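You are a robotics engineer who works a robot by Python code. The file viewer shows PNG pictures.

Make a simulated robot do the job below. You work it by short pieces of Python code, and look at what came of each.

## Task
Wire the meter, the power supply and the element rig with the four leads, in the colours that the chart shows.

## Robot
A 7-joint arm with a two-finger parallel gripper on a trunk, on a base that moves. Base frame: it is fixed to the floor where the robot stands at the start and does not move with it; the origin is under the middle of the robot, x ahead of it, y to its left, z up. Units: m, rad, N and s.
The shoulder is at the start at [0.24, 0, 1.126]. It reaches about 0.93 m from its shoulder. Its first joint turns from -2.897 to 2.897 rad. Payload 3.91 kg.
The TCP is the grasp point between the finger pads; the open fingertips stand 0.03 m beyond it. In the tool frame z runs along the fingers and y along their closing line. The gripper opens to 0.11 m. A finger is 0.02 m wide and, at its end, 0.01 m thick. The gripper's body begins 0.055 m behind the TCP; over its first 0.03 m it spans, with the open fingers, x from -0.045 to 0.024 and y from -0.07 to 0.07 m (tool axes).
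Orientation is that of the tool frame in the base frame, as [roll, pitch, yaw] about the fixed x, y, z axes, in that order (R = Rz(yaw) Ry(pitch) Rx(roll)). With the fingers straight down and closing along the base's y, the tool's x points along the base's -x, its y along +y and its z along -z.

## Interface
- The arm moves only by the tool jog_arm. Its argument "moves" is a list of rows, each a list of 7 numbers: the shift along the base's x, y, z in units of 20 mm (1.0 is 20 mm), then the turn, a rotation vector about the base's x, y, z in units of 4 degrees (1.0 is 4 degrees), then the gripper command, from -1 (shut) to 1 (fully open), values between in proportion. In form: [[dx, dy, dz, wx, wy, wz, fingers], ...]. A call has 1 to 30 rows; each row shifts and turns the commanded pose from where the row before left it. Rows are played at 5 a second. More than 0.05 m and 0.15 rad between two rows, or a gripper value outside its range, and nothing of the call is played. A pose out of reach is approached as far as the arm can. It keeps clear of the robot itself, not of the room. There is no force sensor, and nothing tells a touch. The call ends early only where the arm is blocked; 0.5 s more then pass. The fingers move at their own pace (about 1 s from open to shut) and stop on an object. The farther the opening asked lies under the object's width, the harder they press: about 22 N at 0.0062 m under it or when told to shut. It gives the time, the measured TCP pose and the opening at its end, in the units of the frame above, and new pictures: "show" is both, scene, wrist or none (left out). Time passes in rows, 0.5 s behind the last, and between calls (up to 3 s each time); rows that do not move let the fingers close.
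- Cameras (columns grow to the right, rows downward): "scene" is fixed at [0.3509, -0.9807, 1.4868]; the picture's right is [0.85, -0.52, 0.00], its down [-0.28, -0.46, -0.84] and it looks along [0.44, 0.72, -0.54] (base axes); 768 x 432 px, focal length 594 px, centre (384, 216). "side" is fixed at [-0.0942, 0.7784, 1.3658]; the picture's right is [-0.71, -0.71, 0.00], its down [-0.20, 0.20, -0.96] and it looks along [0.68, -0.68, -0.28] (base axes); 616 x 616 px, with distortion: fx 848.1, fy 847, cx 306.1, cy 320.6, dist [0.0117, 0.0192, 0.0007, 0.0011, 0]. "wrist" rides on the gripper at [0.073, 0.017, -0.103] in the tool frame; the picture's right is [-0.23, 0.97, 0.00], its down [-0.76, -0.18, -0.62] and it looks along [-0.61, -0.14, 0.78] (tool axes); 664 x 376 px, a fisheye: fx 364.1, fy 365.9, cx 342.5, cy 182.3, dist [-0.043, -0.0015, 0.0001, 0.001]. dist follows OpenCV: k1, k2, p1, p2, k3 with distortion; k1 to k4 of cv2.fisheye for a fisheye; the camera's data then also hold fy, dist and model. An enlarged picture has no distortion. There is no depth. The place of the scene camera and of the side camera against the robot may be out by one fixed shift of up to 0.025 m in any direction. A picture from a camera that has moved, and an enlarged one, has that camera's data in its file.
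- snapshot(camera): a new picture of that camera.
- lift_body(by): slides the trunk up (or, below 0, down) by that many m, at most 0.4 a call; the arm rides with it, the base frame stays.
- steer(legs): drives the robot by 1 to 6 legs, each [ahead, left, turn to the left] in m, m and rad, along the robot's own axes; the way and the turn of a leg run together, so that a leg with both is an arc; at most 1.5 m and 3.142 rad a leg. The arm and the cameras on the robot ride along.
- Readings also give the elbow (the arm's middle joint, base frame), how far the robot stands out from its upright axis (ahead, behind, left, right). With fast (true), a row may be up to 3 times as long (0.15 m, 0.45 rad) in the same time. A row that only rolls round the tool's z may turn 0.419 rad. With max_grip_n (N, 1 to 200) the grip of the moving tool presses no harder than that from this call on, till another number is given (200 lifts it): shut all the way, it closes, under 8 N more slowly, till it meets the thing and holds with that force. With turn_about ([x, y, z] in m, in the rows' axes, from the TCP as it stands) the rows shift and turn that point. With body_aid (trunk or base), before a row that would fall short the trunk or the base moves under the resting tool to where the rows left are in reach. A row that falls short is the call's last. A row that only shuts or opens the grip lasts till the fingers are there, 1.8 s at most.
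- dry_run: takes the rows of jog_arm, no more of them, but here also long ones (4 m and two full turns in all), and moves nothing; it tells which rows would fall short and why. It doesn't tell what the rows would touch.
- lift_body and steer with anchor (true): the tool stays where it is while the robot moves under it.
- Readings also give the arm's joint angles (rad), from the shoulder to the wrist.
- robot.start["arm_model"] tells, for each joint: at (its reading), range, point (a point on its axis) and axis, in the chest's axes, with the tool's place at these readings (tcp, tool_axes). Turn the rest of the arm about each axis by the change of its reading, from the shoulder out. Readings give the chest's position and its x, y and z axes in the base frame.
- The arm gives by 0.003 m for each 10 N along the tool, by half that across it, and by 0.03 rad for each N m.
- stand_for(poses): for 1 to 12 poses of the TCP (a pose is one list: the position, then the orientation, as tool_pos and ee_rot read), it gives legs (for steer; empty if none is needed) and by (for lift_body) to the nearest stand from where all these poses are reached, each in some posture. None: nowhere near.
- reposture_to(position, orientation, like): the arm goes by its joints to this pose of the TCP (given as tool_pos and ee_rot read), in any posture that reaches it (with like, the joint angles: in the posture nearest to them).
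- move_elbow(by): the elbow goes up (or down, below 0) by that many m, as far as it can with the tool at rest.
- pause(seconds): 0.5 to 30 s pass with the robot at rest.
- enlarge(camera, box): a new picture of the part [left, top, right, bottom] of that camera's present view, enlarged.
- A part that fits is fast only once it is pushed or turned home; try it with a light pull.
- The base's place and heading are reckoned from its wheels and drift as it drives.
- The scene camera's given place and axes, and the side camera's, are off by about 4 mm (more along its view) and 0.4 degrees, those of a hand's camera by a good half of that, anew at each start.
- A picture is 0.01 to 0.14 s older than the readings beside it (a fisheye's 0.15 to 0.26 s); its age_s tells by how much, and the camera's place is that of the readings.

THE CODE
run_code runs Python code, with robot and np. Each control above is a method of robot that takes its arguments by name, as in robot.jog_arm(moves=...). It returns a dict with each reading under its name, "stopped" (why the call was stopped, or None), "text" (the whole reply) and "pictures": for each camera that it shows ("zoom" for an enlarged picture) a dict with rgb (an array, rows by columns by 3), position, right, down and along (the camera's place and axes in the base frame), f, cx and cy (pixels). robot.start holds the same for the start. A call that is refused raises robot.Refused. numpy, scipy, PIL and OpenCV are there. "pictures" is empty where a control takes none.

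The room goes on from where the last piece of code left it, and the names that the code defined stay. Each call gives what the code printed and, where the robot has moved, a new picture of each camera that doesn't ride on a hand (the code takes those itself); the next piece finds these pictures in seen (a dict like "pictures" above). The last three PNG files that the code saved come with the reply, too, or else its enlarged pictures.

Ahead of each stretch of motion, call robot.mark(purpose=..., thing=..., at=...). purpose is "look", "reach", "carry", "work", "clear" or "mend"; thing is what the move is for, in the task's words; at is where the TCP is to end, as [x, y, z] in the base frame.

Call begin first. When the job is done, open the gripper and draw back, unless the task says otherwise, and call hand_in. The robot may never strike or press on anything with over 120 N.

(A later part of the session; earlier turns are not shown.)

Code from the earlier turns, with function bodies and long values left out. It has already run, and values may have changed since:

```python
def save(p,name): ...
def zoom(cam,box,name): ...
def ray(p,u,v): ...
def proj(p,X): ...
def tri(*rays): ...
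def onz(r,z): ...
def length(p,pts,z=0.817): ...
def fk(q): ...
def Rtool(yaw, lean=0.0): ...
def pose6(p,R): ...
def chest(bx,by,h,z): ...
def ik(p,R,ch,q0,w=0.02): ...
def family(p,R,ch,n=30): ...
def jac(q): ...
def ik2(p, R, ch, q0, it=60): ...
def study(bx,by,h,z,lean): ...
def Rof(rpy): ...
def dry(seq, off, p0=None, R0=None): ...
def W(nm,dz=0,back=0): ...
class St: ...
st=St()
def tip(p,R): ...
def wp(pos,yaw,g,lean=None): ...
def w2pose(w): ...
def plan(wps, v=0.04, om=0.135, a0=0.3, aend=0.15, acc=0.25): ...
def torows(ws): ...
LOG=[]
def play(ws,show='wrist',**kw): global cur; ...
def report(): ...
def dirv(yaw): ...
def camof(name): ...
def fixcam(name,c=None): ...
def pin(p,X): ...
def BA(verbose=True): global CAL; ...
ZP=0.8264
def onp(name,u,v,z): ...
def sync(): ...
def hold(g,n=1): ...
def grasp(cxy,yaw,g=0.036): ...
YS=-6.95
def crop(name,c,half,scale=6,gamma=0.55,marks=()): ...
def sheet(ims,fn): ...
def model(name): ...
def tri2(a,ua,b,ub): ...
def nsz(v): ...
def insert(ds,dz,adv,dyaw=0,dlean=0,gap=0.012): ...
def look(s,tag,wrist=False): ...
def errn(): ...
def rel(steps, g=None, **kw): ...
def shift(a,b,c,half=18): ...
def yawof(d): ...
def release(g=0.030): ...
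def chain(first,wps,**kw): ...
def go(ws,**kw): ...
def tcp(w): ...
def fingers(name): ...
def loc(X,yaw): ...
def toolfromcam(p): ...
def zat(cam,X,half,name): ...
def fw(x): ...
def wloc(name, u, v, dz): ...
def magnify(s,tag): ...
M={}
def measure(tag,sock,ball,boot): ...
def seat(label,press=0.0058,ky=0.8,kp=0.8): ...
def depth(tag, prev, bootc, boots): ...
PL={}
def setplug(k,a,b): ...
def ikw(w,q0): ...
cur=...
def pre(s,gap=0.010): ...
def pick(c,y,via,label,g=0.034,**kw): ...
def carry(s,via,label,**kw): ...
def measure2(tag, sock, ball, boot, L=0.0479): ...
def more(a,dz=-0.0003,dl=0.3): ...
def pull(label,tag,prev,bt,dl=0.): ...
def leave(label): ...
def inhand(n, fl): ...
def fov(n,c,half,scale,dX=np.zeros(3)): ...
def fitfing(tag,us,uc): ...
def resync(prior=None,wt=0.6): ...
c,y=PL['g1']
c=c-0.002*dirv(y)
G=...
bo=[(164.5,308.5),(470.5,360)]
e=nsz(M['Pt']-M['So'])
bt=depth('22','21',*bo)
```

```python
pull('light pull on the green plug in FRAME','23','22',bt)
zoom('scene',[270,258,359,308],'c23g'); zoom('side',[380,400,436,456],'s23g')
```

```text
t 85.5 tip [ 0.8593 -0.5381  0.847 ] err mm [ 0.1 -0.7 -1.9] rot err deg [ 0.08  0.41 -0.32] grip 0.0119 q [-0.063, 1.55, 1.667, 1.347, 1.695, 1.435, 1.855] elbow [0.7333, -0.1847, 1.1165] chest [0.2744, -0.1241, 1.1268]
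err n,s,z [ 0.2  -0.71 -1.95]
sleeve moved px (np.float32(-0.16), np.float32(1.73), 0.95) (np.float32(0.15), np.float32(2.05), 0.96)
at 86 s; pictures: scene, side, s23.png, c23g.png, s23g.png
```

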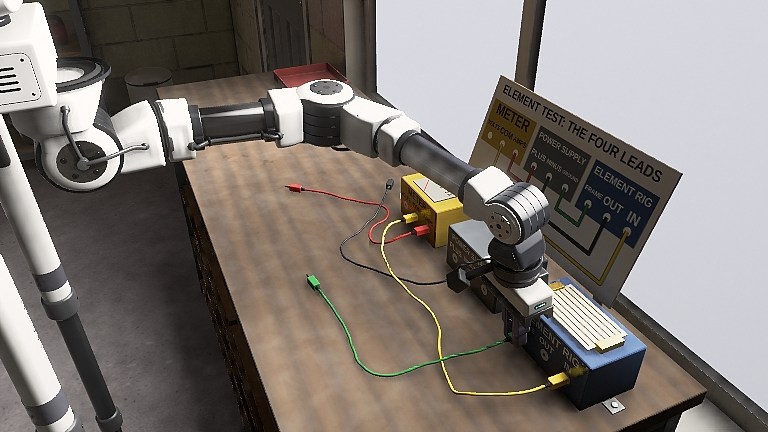

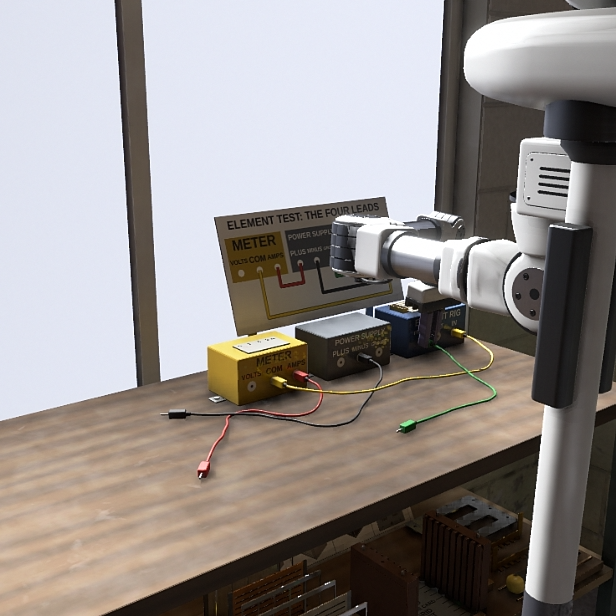

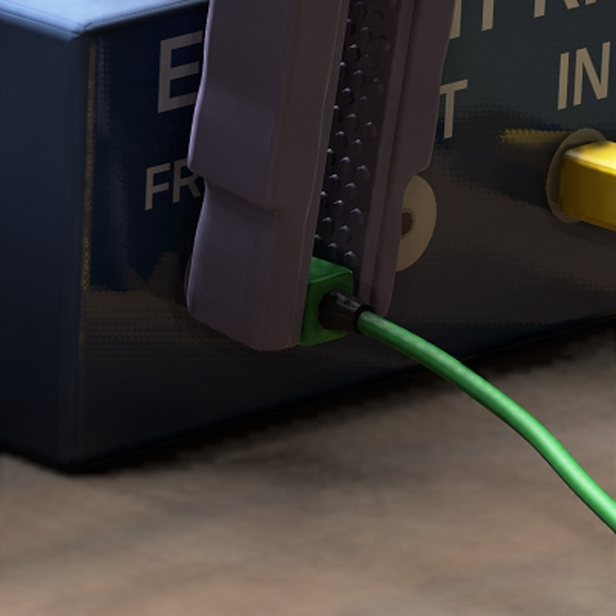

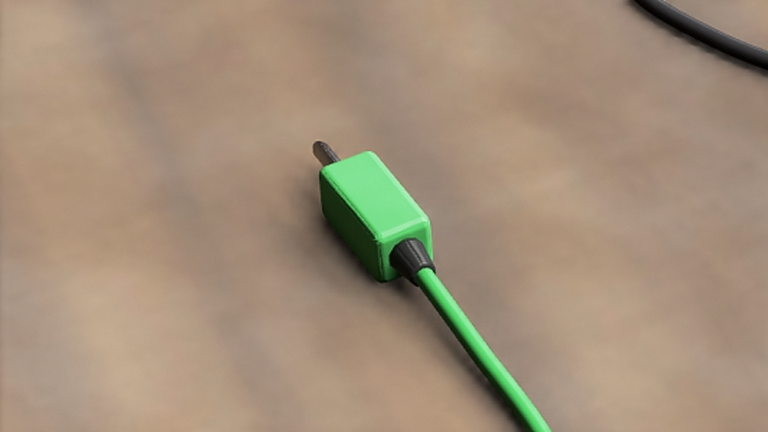

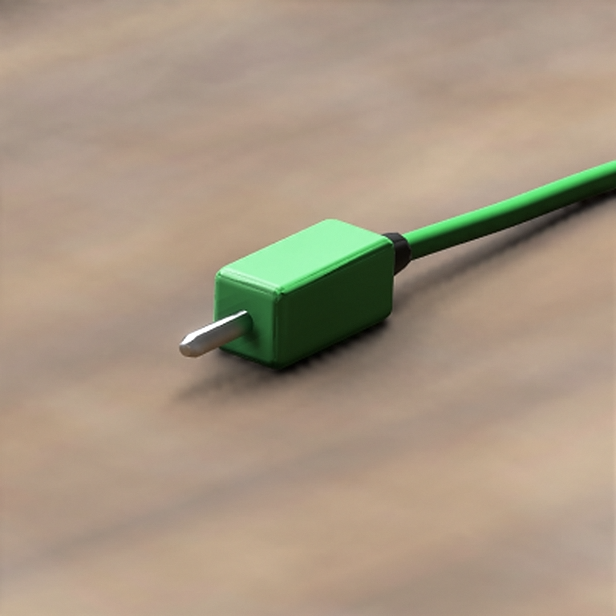

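```python
a,e1=tri2('c23g',(317,142),'s23g',(180,350)); b,e2=tri2('c23g',(423,274),'s23g',(401,250)); print(a,b,e1,e2)
setplug('g2',a,b)
G=leave('green plug in FRAME'); resync([-0.0005,0.0,-0.0012],0.4); G=st.w[:3].copy()
c,y=PL['g2']; c=c-0.002*dirv(y)
G=pick(c,y,[wp(G+[-0.008,0,0.07],YS,0.034),wp([0.74,-0.40,0.93],40,0.034),wp([c[0]+0.005,c[1]-0.012,0.895],y-4,0.034)],'green lead, second plug',v=0.04,om=0.145)
carry('GROUND',[wp(G+[0.0,-0.005,0.07],y-6,0),wp([0.69,-0.34,0.925],50,0),wp([0.77,-0.415,0.90],3,0)],'green lead to power supply GROUND')
look('GROUND','24',True); magnify('GROUND','24')
```

```text
[ 0.6634 -0.2045  0.8262] [ 0.6631 -0.2549  0.8264] [0.0002068341612437038, 0.00020683416124371226] [0.0004162245232204021, 0.00041622452322040074]
g2 [ 0.6632 -0.2327  0.8263] yaw 89.6 len 0.0504
t 86.5 tip [ 0.86   -0.5385  0.8479] err mm [-0.2 -0.9 -1.1] rot err deg [-0.21 -0.07 -0.24] grip 0.0302 q [-0.066, 1.55, 1.667, 1.349, 1.702, 1.429, 1.855] elbow [0.7295, -0.1867, 1.1165] chest [0.274, -0.124, 1.1269]
resync mm [-0.3712 -0.3782 -1.1783]
20 every row is in reach
t 91.1 tip [ 0.6621 -0.2331  0.8226] err mm [-1.1  1.5  0.3] rot err deg [-0.03  0.15 -0.17] grip 0.0118 q [-0.873, 1.597, 1.808, 2.405, 1.717, 1.532, -0.073] elbow [0.6571, 0.0889, 1.1253] chest [0.2758, -0.1235, 1.1238]
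18 every row is in reach
t 95.2 tip [ 0.849  -0.4211  0.8477] err mm [-0.   1.1 -0.7] rot err deg [-0.2   0.06  0.01] grip 0.0117 q [-0.393, 1.58, 1.695, 1.705, 1.716, 1.408, 1.819] elbow [0.7277, -0.0689, 1.1252] chest [0.2742, -0.1226, 1.1256]
at 95 s; pictures: scene, side, w24.png, m.png, m2.png
```

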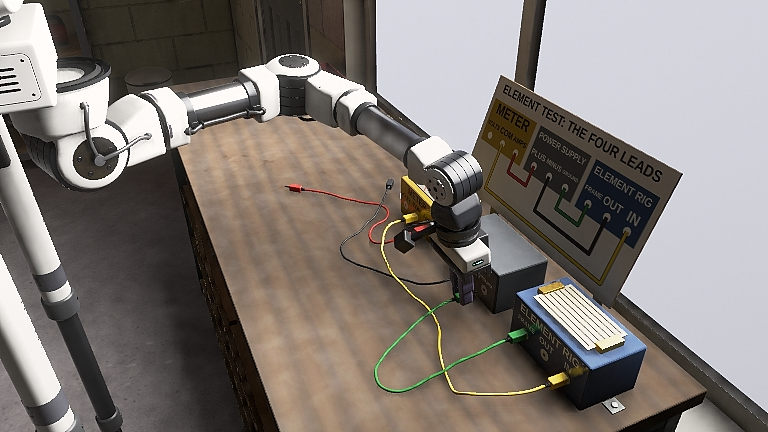

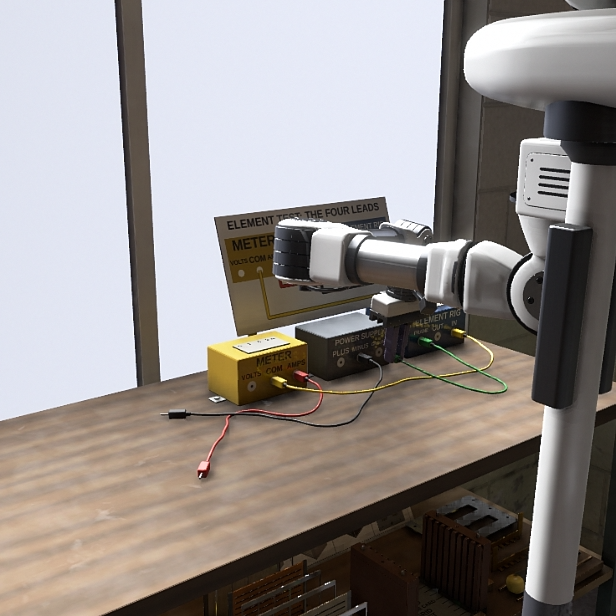

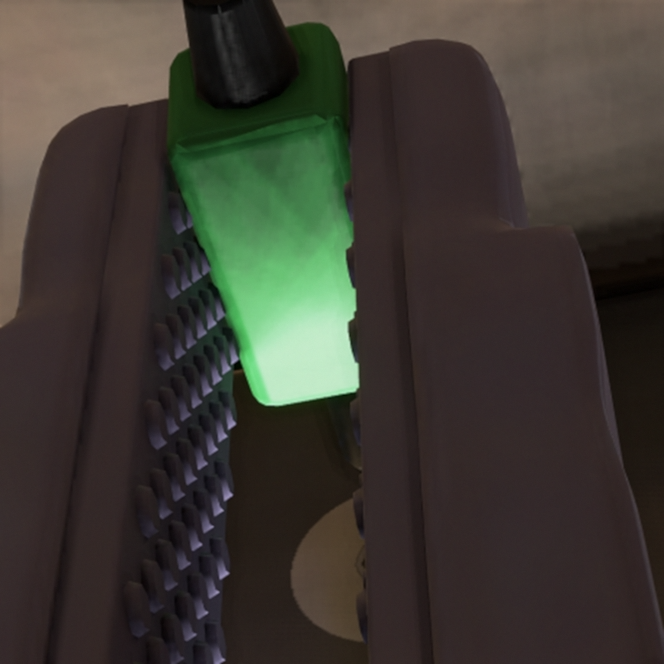

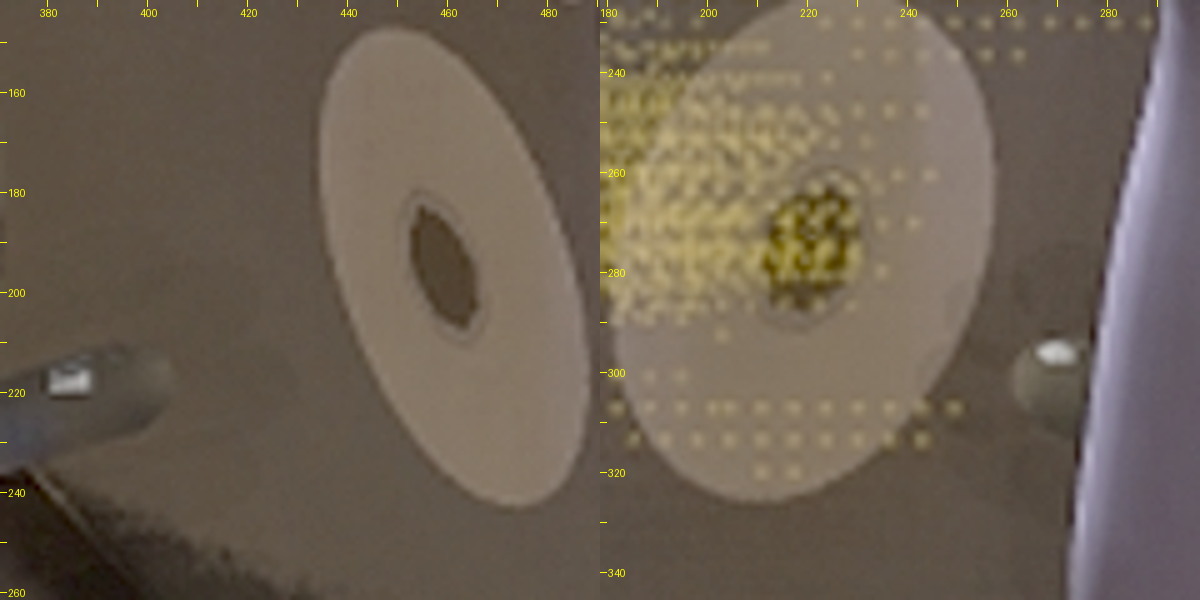

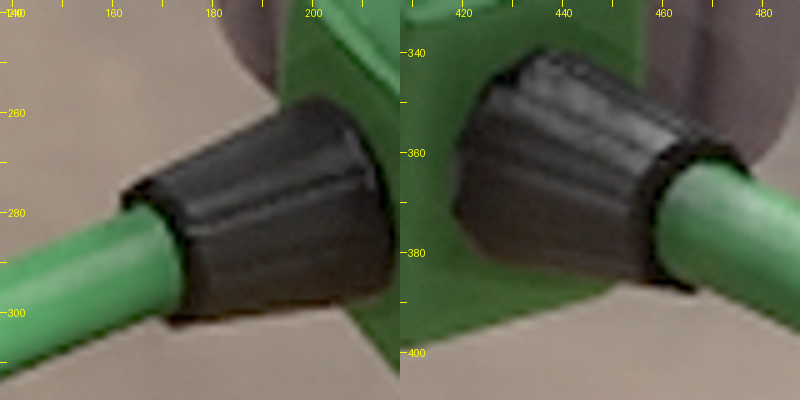

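```python
bo=[(168.5,288),(465.5,372.5)]
measure2('24',[(459,195),(220.5,275)],[(394.5,219.5),(270,302)],bo)
e=nsz(M['Pt']-M['So']); assert abs(e[1])<3 and abs(e[2])<3 and e[0]<-9
seat('green plug into power supply GROUND',press=0.0066,ky=0.5,kp=0.6); look('GROUND','25'); bt=depth('25','24',*bo)
```

```text
res [ 0.5 -1.1  0.2 -0.2  0.7  0.8  0.2  0.2  0.  -0.1 -0.3] hand yaw 0.04 lean -0.04
ball-socket [-13.35   0.58  -1.39] boot-socket [-61.25   0.62  -0.95] yaw -0.04 pitch -0.53 len 0.0479
ds -0.59 dz 1.25 adv 25.9 dyaw 0.02 dlean 0.32
t 97.5 tip [ 0.8744 -0.4237  0.8477] err mm [-6.4  2.6 -1.5] rot err deg [ 0.65  0.8  -0.08] grip 0.0117 q [-0.354, 1.578, 1.684, 1.592, 1.691, 1.424, 1.897] elbow [0.7303, -0.0809, 1.1218] chest [0.2732, -0.1233, 1.1234]
err n,s,z [-6.66  1.83 -1.55]
c match 0.65 (293.5, 244) seated at [294.0467 246.7008]
s match 0.96 (362.5, 323.5) seated at [362.4553 327.773 ]
boot-socket [-35.52   0.04   0.73] gap 0.07
at 98 s; pictures: scene, side, c25.png, s25.png
```

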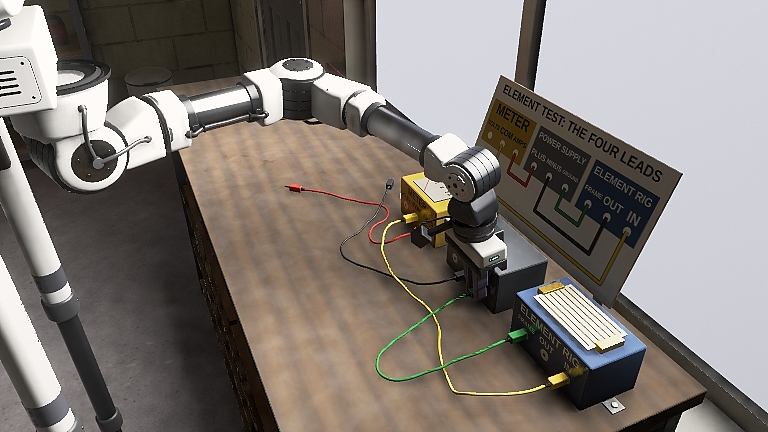

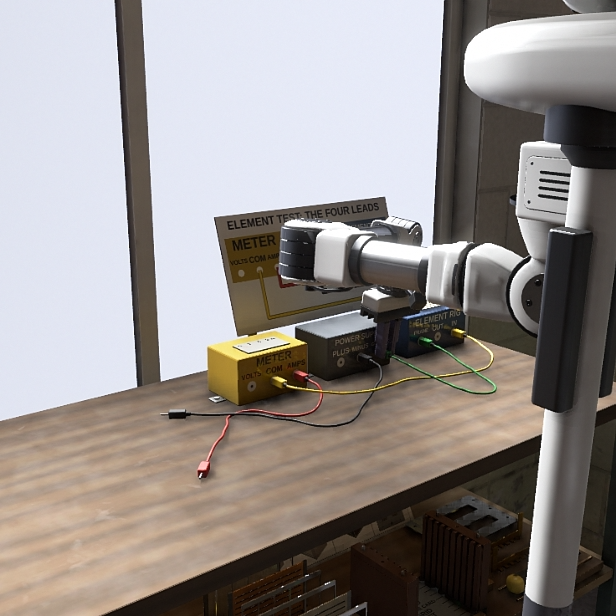

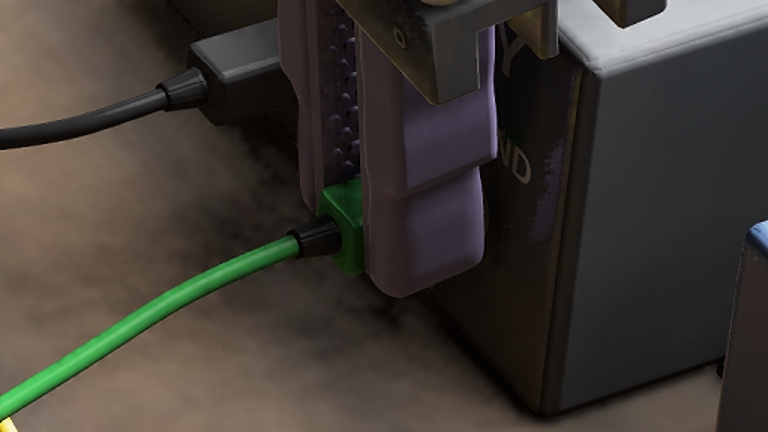

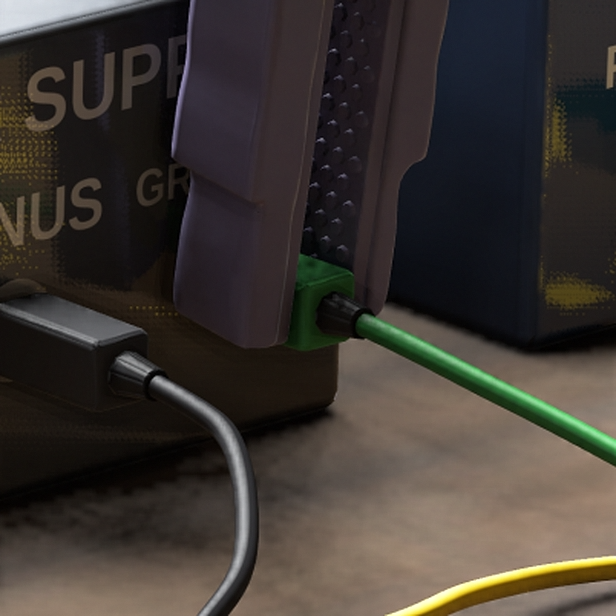

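```python
pull('light pull on the green plug in GROUND','26','25',bt)
zoom('side',[150,385,250,485],'s26b'); print('b1',shift('s12b','s26b',(232,178)),'r2',shift('s12b','s26b',(330,530)))
zoom('scene',[345,160,434,210],'c26b')
```

```text
t 98.3 tip [ 0.8744 -0.4238  0.8473] err mm [ 1.1  1.7 -2.3] rot err deg [0.32 0.03 0.18] grip 0.0117 q [-0.36, 1.581, 1.686, 1.611, 1.705, 1.417, 1.881] elbow [0.732, -0.0793, 1.1245] chest [0.2762, -0.1229, 1.1232]
err n,s,z [ 0.84  1.78 -2.34]
sleeve moved px (np.float32(0.09), np.float32(2.8), 0.97) (np.float32(-0.05), np.float32(2.97), 0.98)
b1 (np.float32(0.01), np.float32(-0.01), 1.0) r2 (np.float32(-0.03), np.float32(-0.02), 1.0)
at 98 s; pictures: scene, side, s26.png, s26b.png, c26b.png
```

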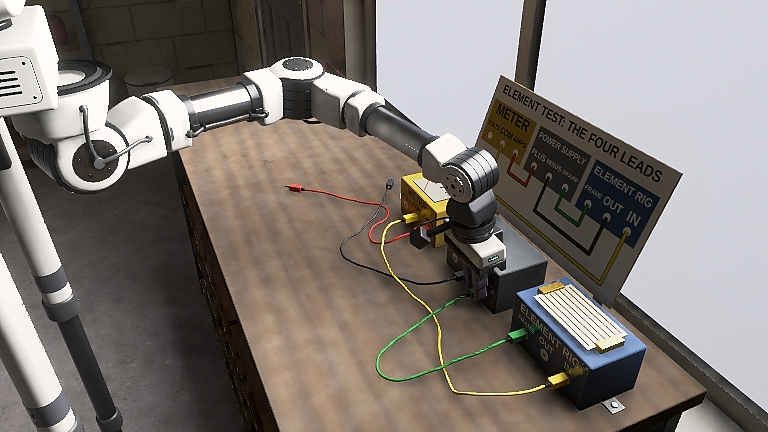

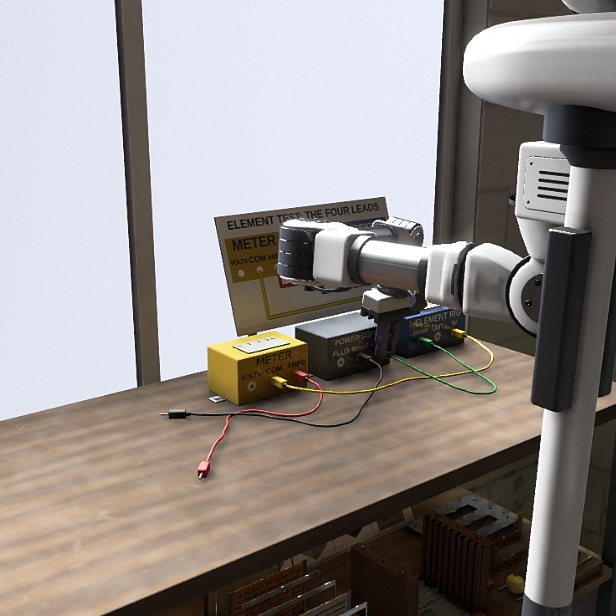

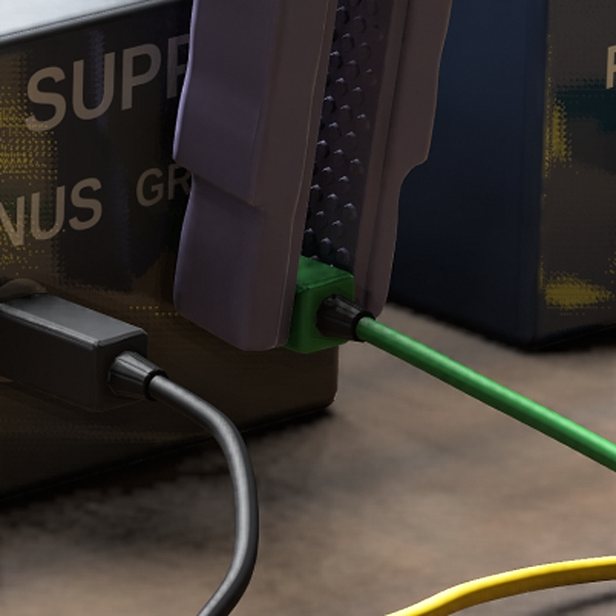

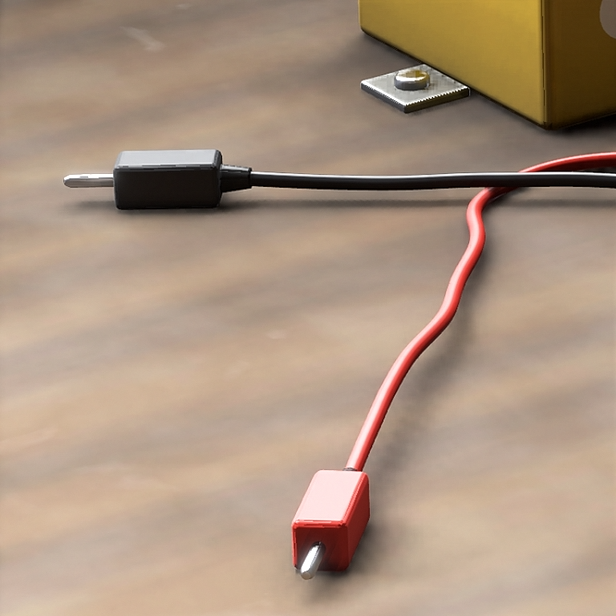

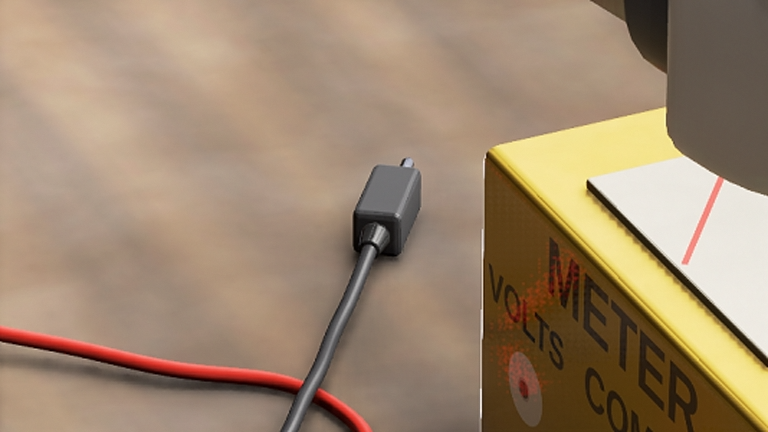

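```python
a,e1=tri2('c26b',(408,158),'s26b',(64,181)); b,e2=tri2('c26b',(370,246),'s26b',(251,178)); print(a,b,e1,e2)
setplug('b1',a,b)
G=leave('green plug in GROUND'); resync([0.0,0.0013,-0.0014],0.4); G=st.w[:3].copy()
c,y=PL['b1']; c=c-0.002*dirv(y)
G=pick(c,y,[wp(G+[-0.01,0,0.08],YS,0.034),wp([0.85,-0.2,0.945],15,0.034),wp([c[0]-0.012,c[1]-0.005,0.91],y-3,0.034)],'black lead, second plug',v=0.042,om=0.145)
carry('OUT',[wp(G+[-0.005,-0.003,0.085],y-2,0),wp([0.78,-0.08,0.96],30,0),wp([0.69,-0.33,0.96],5,0),wp([0.72,-0.57,0.93],YS,0)],'black lead to element rig OUT')
look('OUT','27',True); magnify('OUT','27')
```

```text
[0.9818 0.0152 0.8261] [ 0.9476 -0.0207  0.8268] [0.00044752463211727484, 0.00044752463211711953] [0.0007901076108289656, 0.0007901076108289063]
b1 [ 0.9626 -0.0049  0.8265] yaw 46.4 len 0.0496
t 99.3 tip [ 0.8741 -0.4261  0.8502] err mm [ 0.1 -0.3  0.6] rot err deg [0.04 0.06 0.02] grip 0.0299 q [-0.363, 1.581, 1.682, 1.613, 1.705, 1.412, 1.883] elbow [0.7332, -0.0793, 1.1219] chest [0.2757, -0.1229, 1.1234]
resync mm [ 0.0232  0.6414 -0.6147]
20 every row is in reach
t 104.0 tip [ 0.9623 -0.0068  0.8254] err mm [ 1.1 -0.5  3.1] rot err deg [ 0.16  0.13 -0.06] grip 0.012 q [-1.028, 1.543, 1.717, 1.477, 1.724, 1.4, 1.747] elbow [0.6201, 0.1321, 1.113] chest [0.2745, -0.1241, 1.1274]
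29 every row is in reach
t 110.3 tip [ 0.8308 -0.5834  0.8504] err mm [ 1.3 -0.7  2. ] rot err deg [-0.2   0.06 -0.16] grip 0.012 q [0.054, 1.604, 1.728, 1.302, 1.634, 1.395, 1.784] elbow [0.7221, -0.2297, 1.1324] chest [0.2756, -0.1239, 1.126]
at 110 s; pictures: scene, side, w27.png, m.png, m2.png
```

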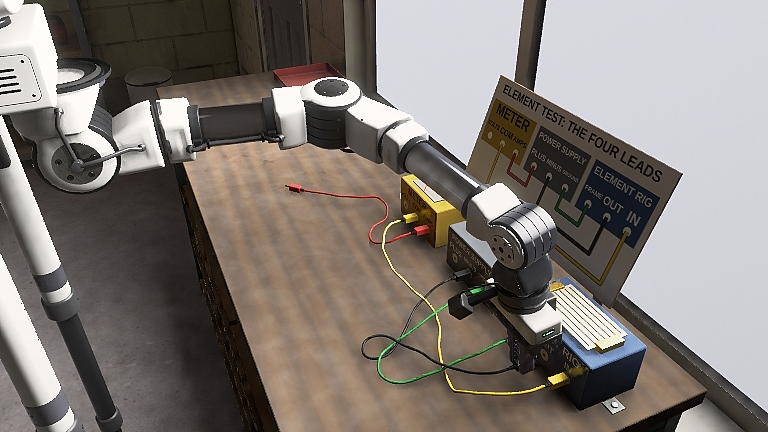

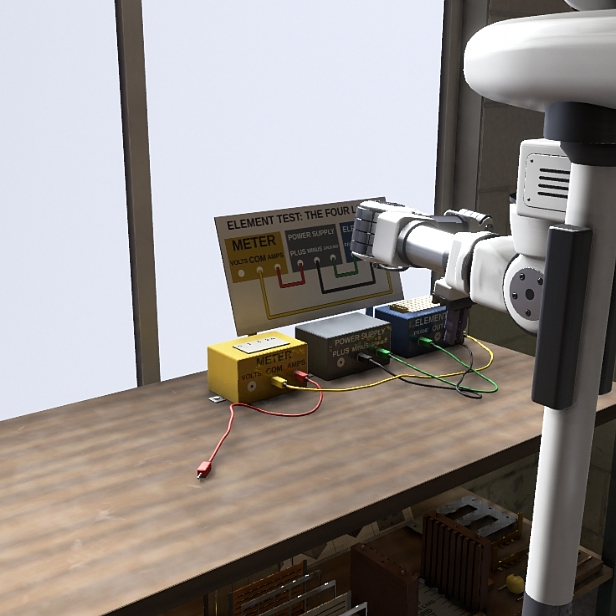

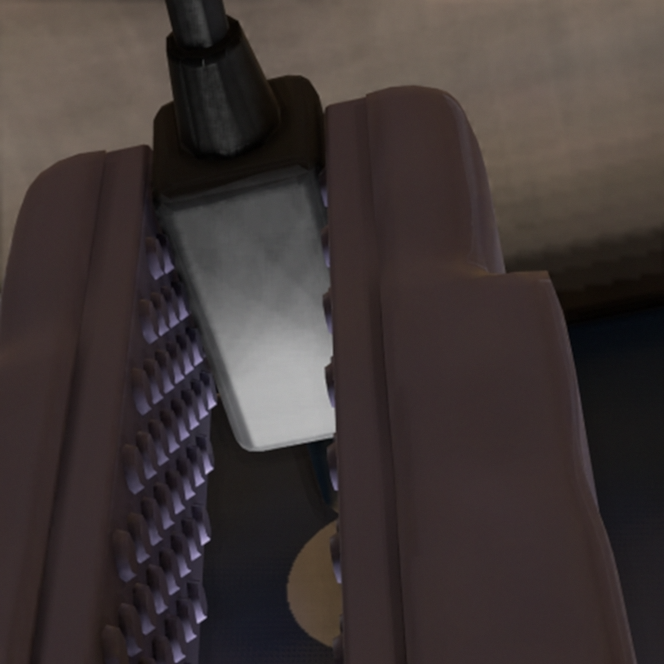

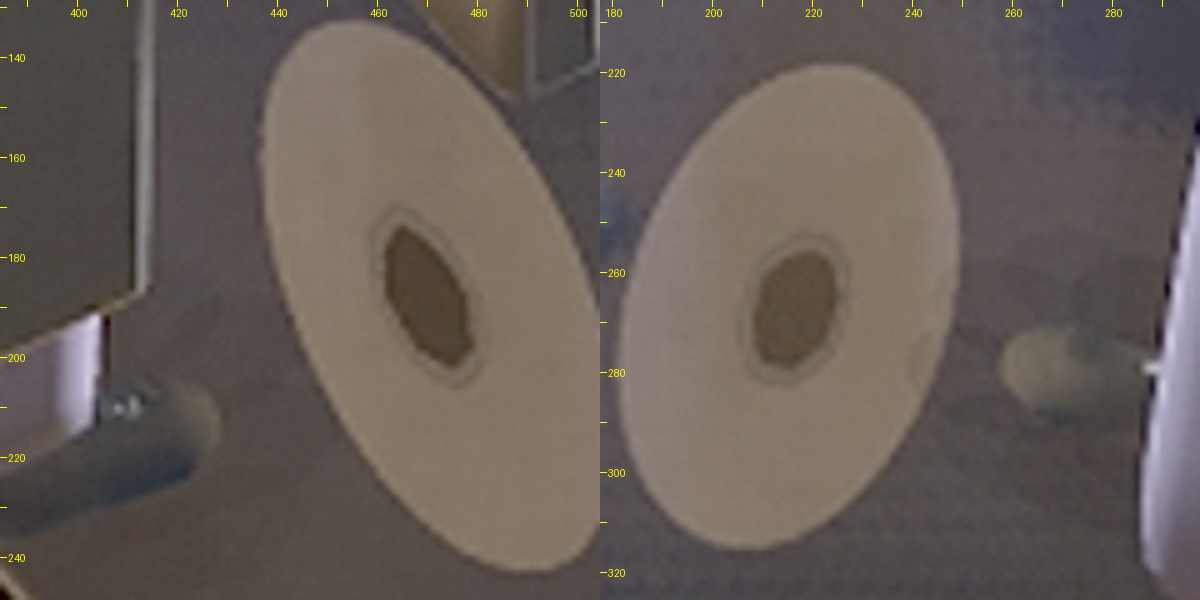

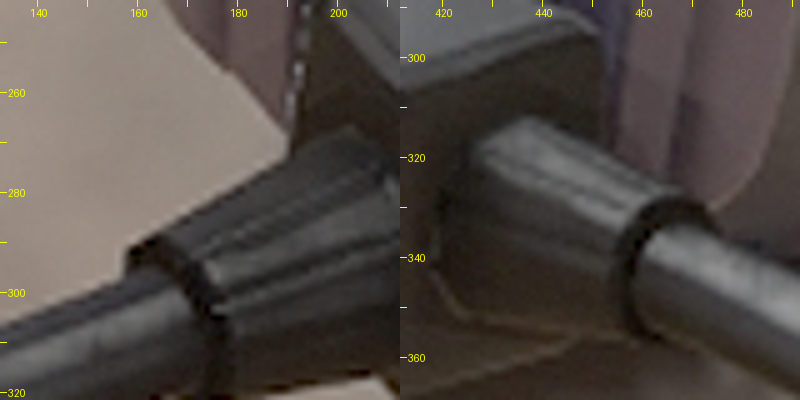

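```python
bo=[(168,305),(464.5,342)]
measure2('27',[(470,188),(216.5,267.3)],[(417,215),(266.5,279.5)],bo)
e=nsz(M['Pt']-M['So']); assert abs(e[1])<3 and abs(e[2])<3 and e[0]<-9
seat('black plug into element rig OUT',press=0.0076,ky=0.5,kp=0.6); look('OUT','28'); bt=depth('28','27',*bo)
```

```text
res [ 0.3 -0.6 -0.   0.2  0.6  0.6 -0.2 -0.1  0.1 -0.  -0.3] hand yaw -0.13 lean -0.04
ball-socket [-11.38  -1.28   0.15] boot-socket [-59.3   -1.15   0.61] yaw -0.16 pitch -0.56 len 0.0479
ds 1.25 dz -0.30 adv 23.9 dyaw 0.08 dlean 0.33
t 113.0 tip [ 0.8544 -0.5859  0.8503] err mm [-6.2 -0.9  2.6] rot err deg [ 0.23  0.69 -0.13] grip 0.012 q [0.087, 1.593, 1.728, 1.182, 1.616, 1.398, 1.873] elbow [0.7184, -0.2408, 1.1276] chest [0.2717, -0.1223, 1.1254]
err n,s,z [-6.1  -1.62  2.64]
c match 0.75 (289, 253) seated at [289.1154 254.8649]
s match 0.94 (359.5, 312) seated at [360.9615 314.9149]
boot-socket [-35.31   0.16   0.42] gap 0.14
at 113 s; pictures: scene, side, c28.png, s28.png
```

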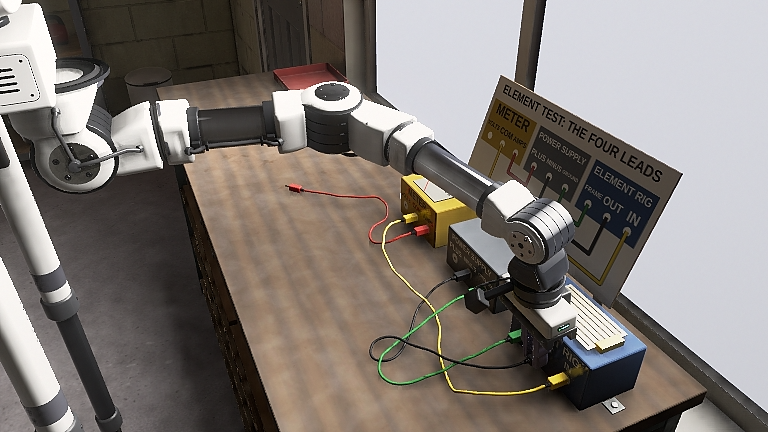

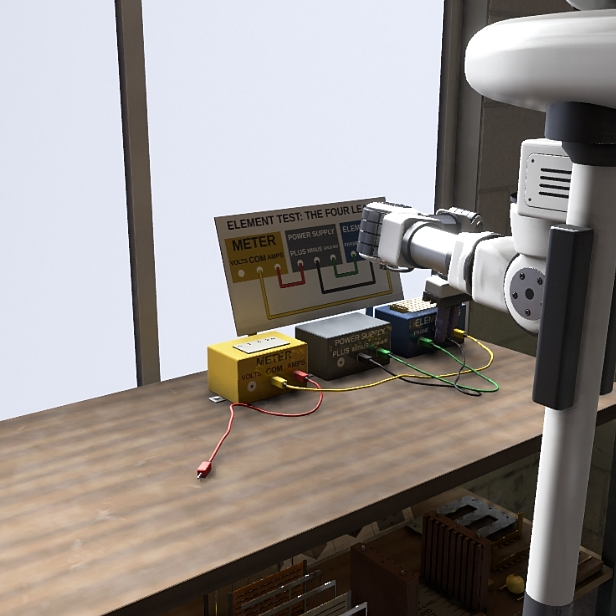

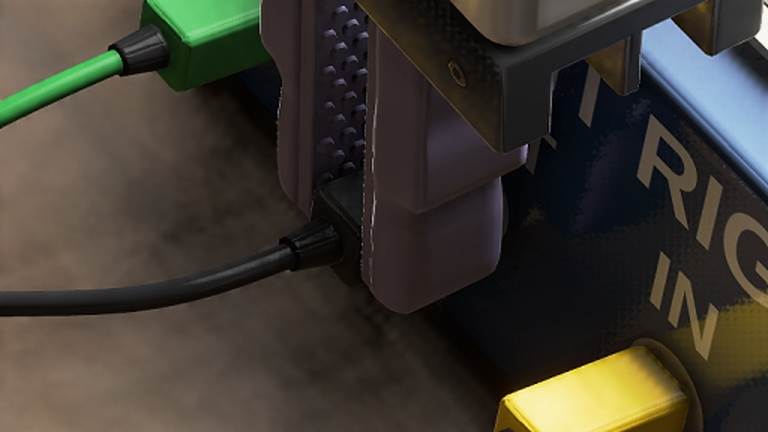

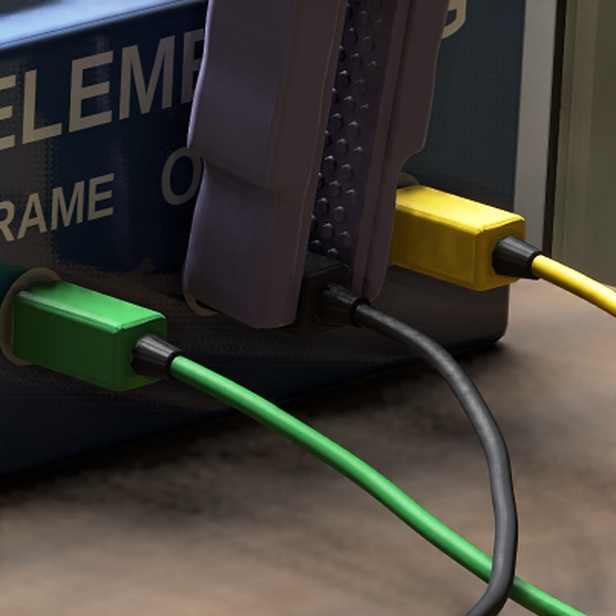

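```python
pull('light pull on the black plug in OUT','29','28',bt)
zoom('scene',[260,166,340,211],'c29r'); zoom('side',[178,442,230,494],'s29r')
```

```text
t 113.6 tip [ 0.8543 -0.5859  0.8498] err mm [ 2.1 -1.7  1.8] rot err deg [-0.12 -0.25 -0.17] grip 0.012 q [0.077, 1.599, 1.731, 1.213, 1.634, 1.388, 1.848] elbow [0.721, -0.2353, 1.1287] chest [0.2747, -0.1231, 1.1249]
err n,s,z [ 2.28 -1.48  1.75]
sleeve moved px (np.float32(0.0), np.float32(2.77), 0.9) (np.float32(-0.16), np.float32(3.06), 0.94)
at 114 s; pictures: scene, side, s29.png, c29r.png, s29r.png
```

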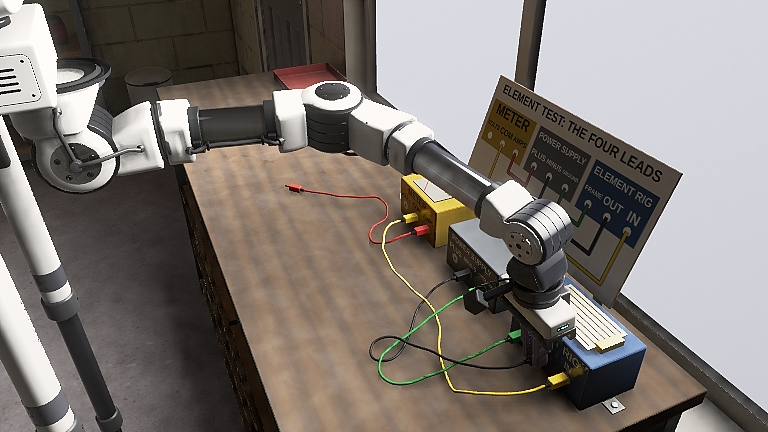

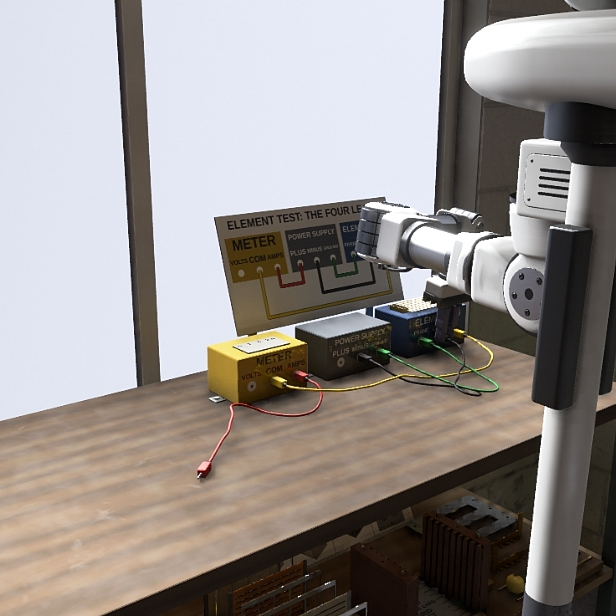

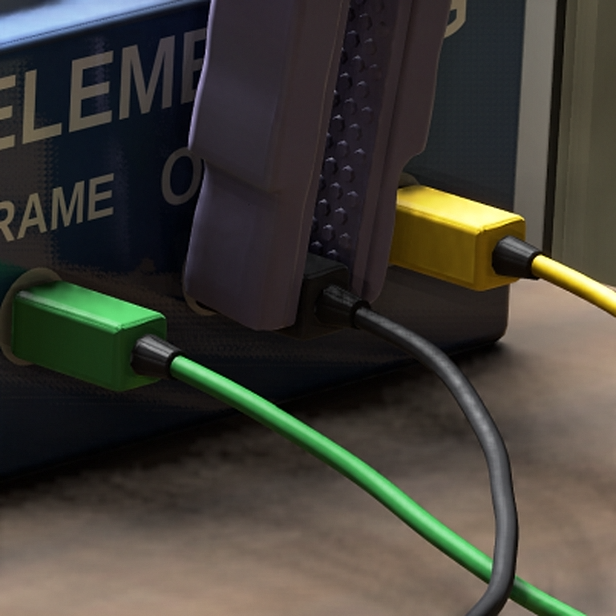

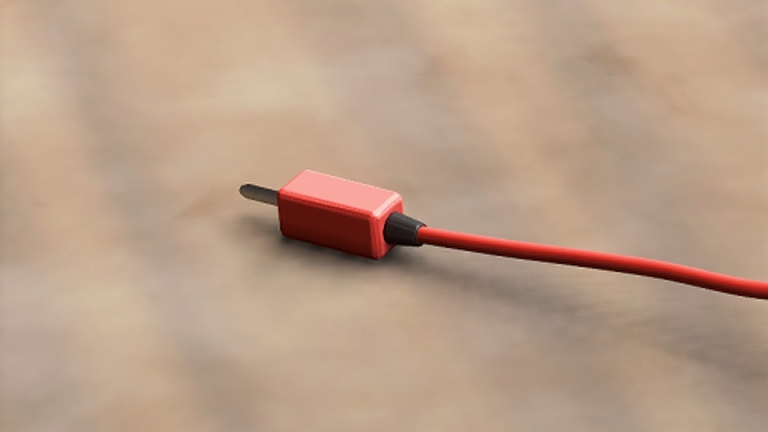

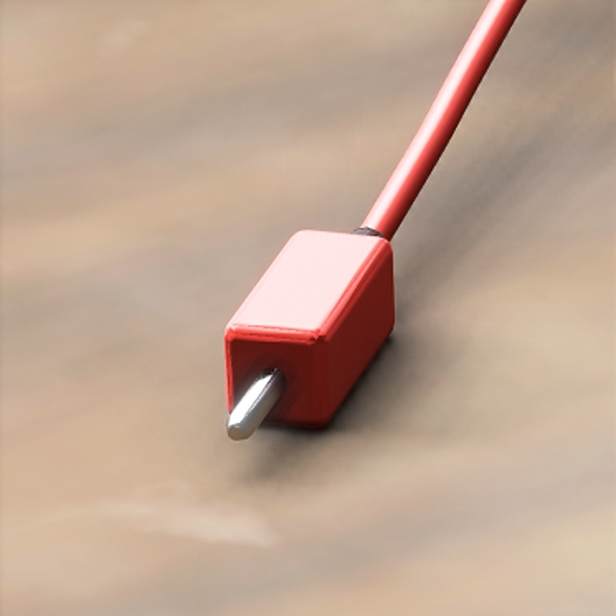

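```python
a,e1=tri2('c29r',(240,189),'s29r',(234,436)); b,e2=tri2('c29r',(422,235),'s29r',(372,244)); print(a,b,e1,e2)
assert abs(a[2]-ZP)<0.0015 and abs(b[2]-ZP)<0.002
setplug('r2',a,b)
G=leave('black plug in OUT'); resync([0.0012,-0.0009,0.0022],0.35); G=st.w[:3].copy()
c,y=PL['r2']; c=c-0.002*dirv(y)
G=pick(c,y,[wp(G+[-0.008,0,0.08],YS,0.034),wp([0.78,-0.3,0.95],45,0.034),wp([c[0]+0.003,c[1]-0.02,0.91],y-5,0.034)],'red lead, second plug',v=0.045,om=0.145)
carry('PLUS',[wp(G+[0.0,-0.005,0.085],y-6,0),wp([0.72,-0.08,0.955],70,0),wp([0.74,-0.30,0.93],8,0)],'red lead to power supply PLUS')
look('PLUS','30',True); magnify('PLUS','30')
```

```text
[0.7585 0.1136 0.8257] [0.7856 0.071  0.8262] [0.00039665094668591945, 0.00039665094668615267] [0.0003211210164633178, 0.00032112101646325763]
r2 [0.7737 0.0898 0.826 ] yaw 122.4 len 0.0505
t 114.5 tip [ 0.852  -0.5849  0.8485] err mm [-0.9 -0.8  0.5] rot err deg [ 0.14 -0.11 -0.13] grip 0.0296 q [0.077, 1.597, 1.733, 1.213, 1.63, 1.389, 1.847] elbow [0.7203, -0.2361, 1.1297] chest [0.2743, -0.1232, 1.1249]
resync mm [ 0.4623 -0.8505  1.5886]
24 every row is in reach
t 119.9 tip [0.7748 0.0854 0.8239] err mm [ 0.1 -2.9  1.6] rot err deg [ 0.22  0.11 -0.31] grip 0.0119 q [-1.48, 1.674, 1.824, 1.941, 1.627, 1.428, 0.442] elbow [0.4791, 0.209, 1.1522] chest [0.2752, -0.1233, 1.1245]
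23 every row is in reach
t 125.1 tip [ 0.8614 -0.3272  0.8474] err mm [ 0.7 -0.4 -1. ] rot err deg [ 0.04  0.09 -0.3 ] grip 0.0119 q [-0.621, 1.639, 1.742, 1.833, 1.681, 1.339, 1.927] elbow [0.7053, 0.0106, 1.1471] chest [0.2748, -0.1242, 1.1272]
at 125 s; pictures: scene, side, w30.png, m.png, m2.png
```

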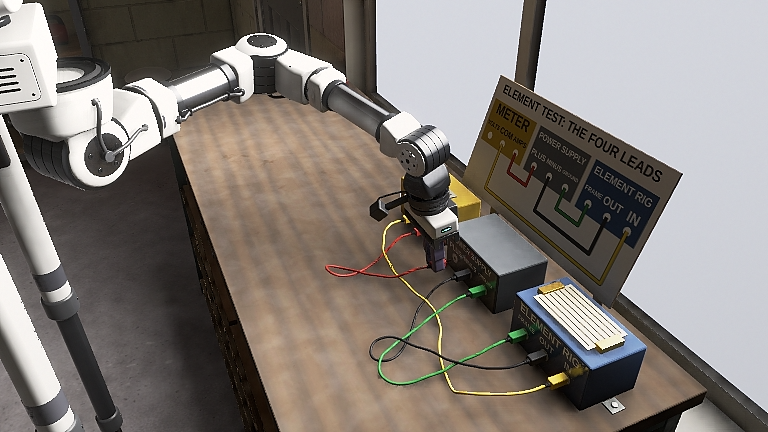

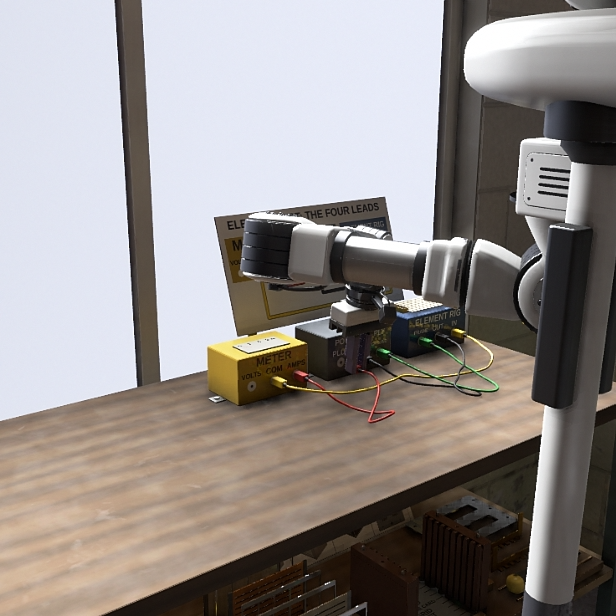

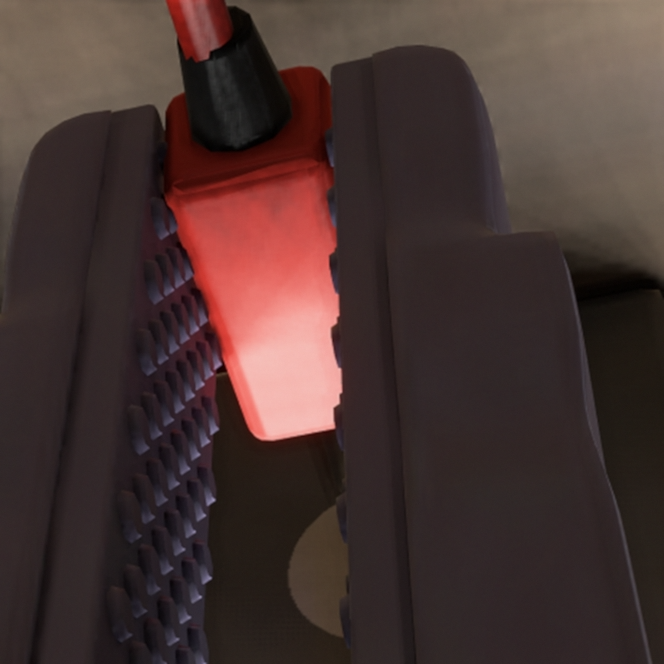

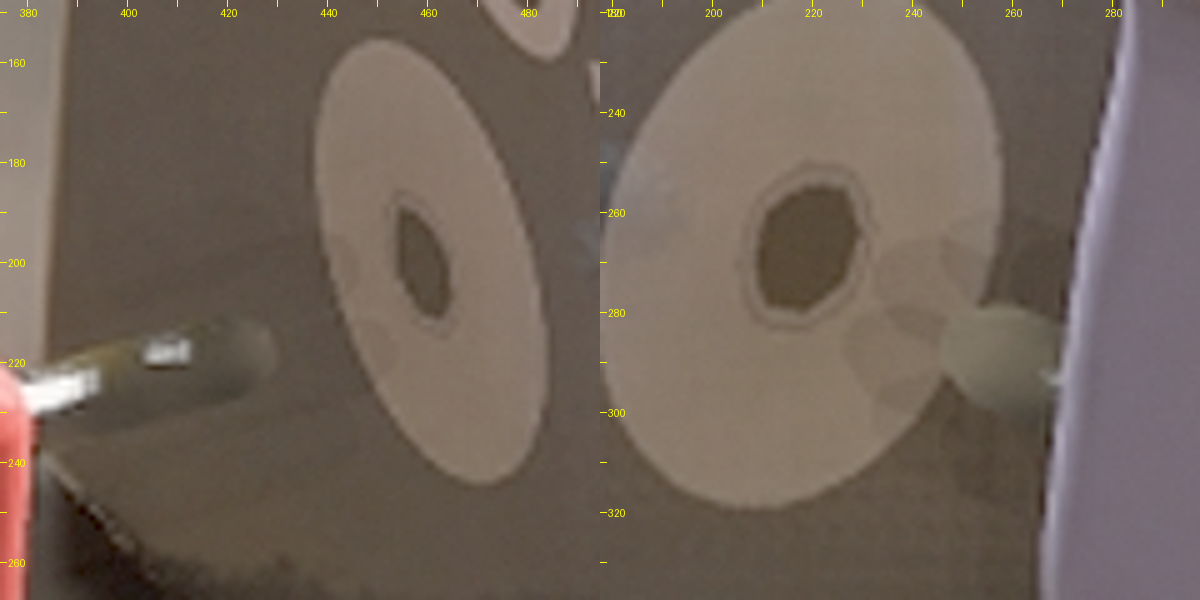

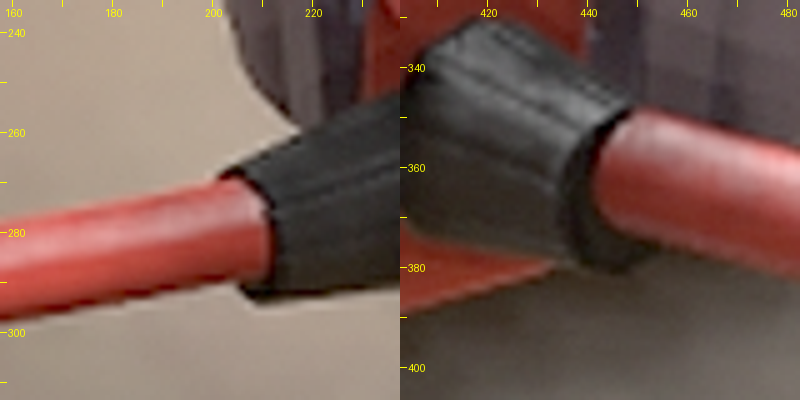

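```python
bo=[(207,281),(447.5,364.5)]
measure2('30',[(459,200),(219,267)],[(420.5,219.5),(255.5,288.5)],bo)
e=nsz(M['Pt']-M['So']); assert abs(e[1])<3 and abs(e[2])<3 and e[0]<-8
seat('red plug into power supply PLUS',press=0.0064,ky=0.5,kp=0.6); look('PLUS','31'); bt=depth('31','30',*bo)
```

```text
res [ 0.4 -0.5  0.2 -0.7  0.5  0.4  0.2  0.5  0.   0.6 -0.1] hand yaw -0.30 lean -0.09
ball-socket [-8.91 -0.56 -1.53] boot-socket [-56.81  -0.62  -1.36] yaw 0.08 pitch -0.20 len 0.0479
ds 0.57 dz 1.48 adv 21.4 dyaw -0.04 dlean 0.12
t 127.5 tip [ 0.8819 -0.3283  0.8489] err mm [-5.9  1.3 -0.4] rot err deg [ 0.18  1.12 -0.43] grip 0.0119 q [-0.592, 1.634, 1.738, 1.738, 1.651, 1.344, 1.997] elbow [0.7125, 0.0034, 1.1438] chest [0.2736, -0.1242, 1.1274]
err n,s,z [-6.02  0.55 -0.43]
c match 0.95 (302, 243) seated at [302.3857 245.2409]
s match 0.95 (355.5, 321.5) seated at [358.4285 323.119 ]
boot-socket [-35.24   0.42   0.26] gap 0.06
at 128 s; pictures: scene, side, c31.png, s31.png
```

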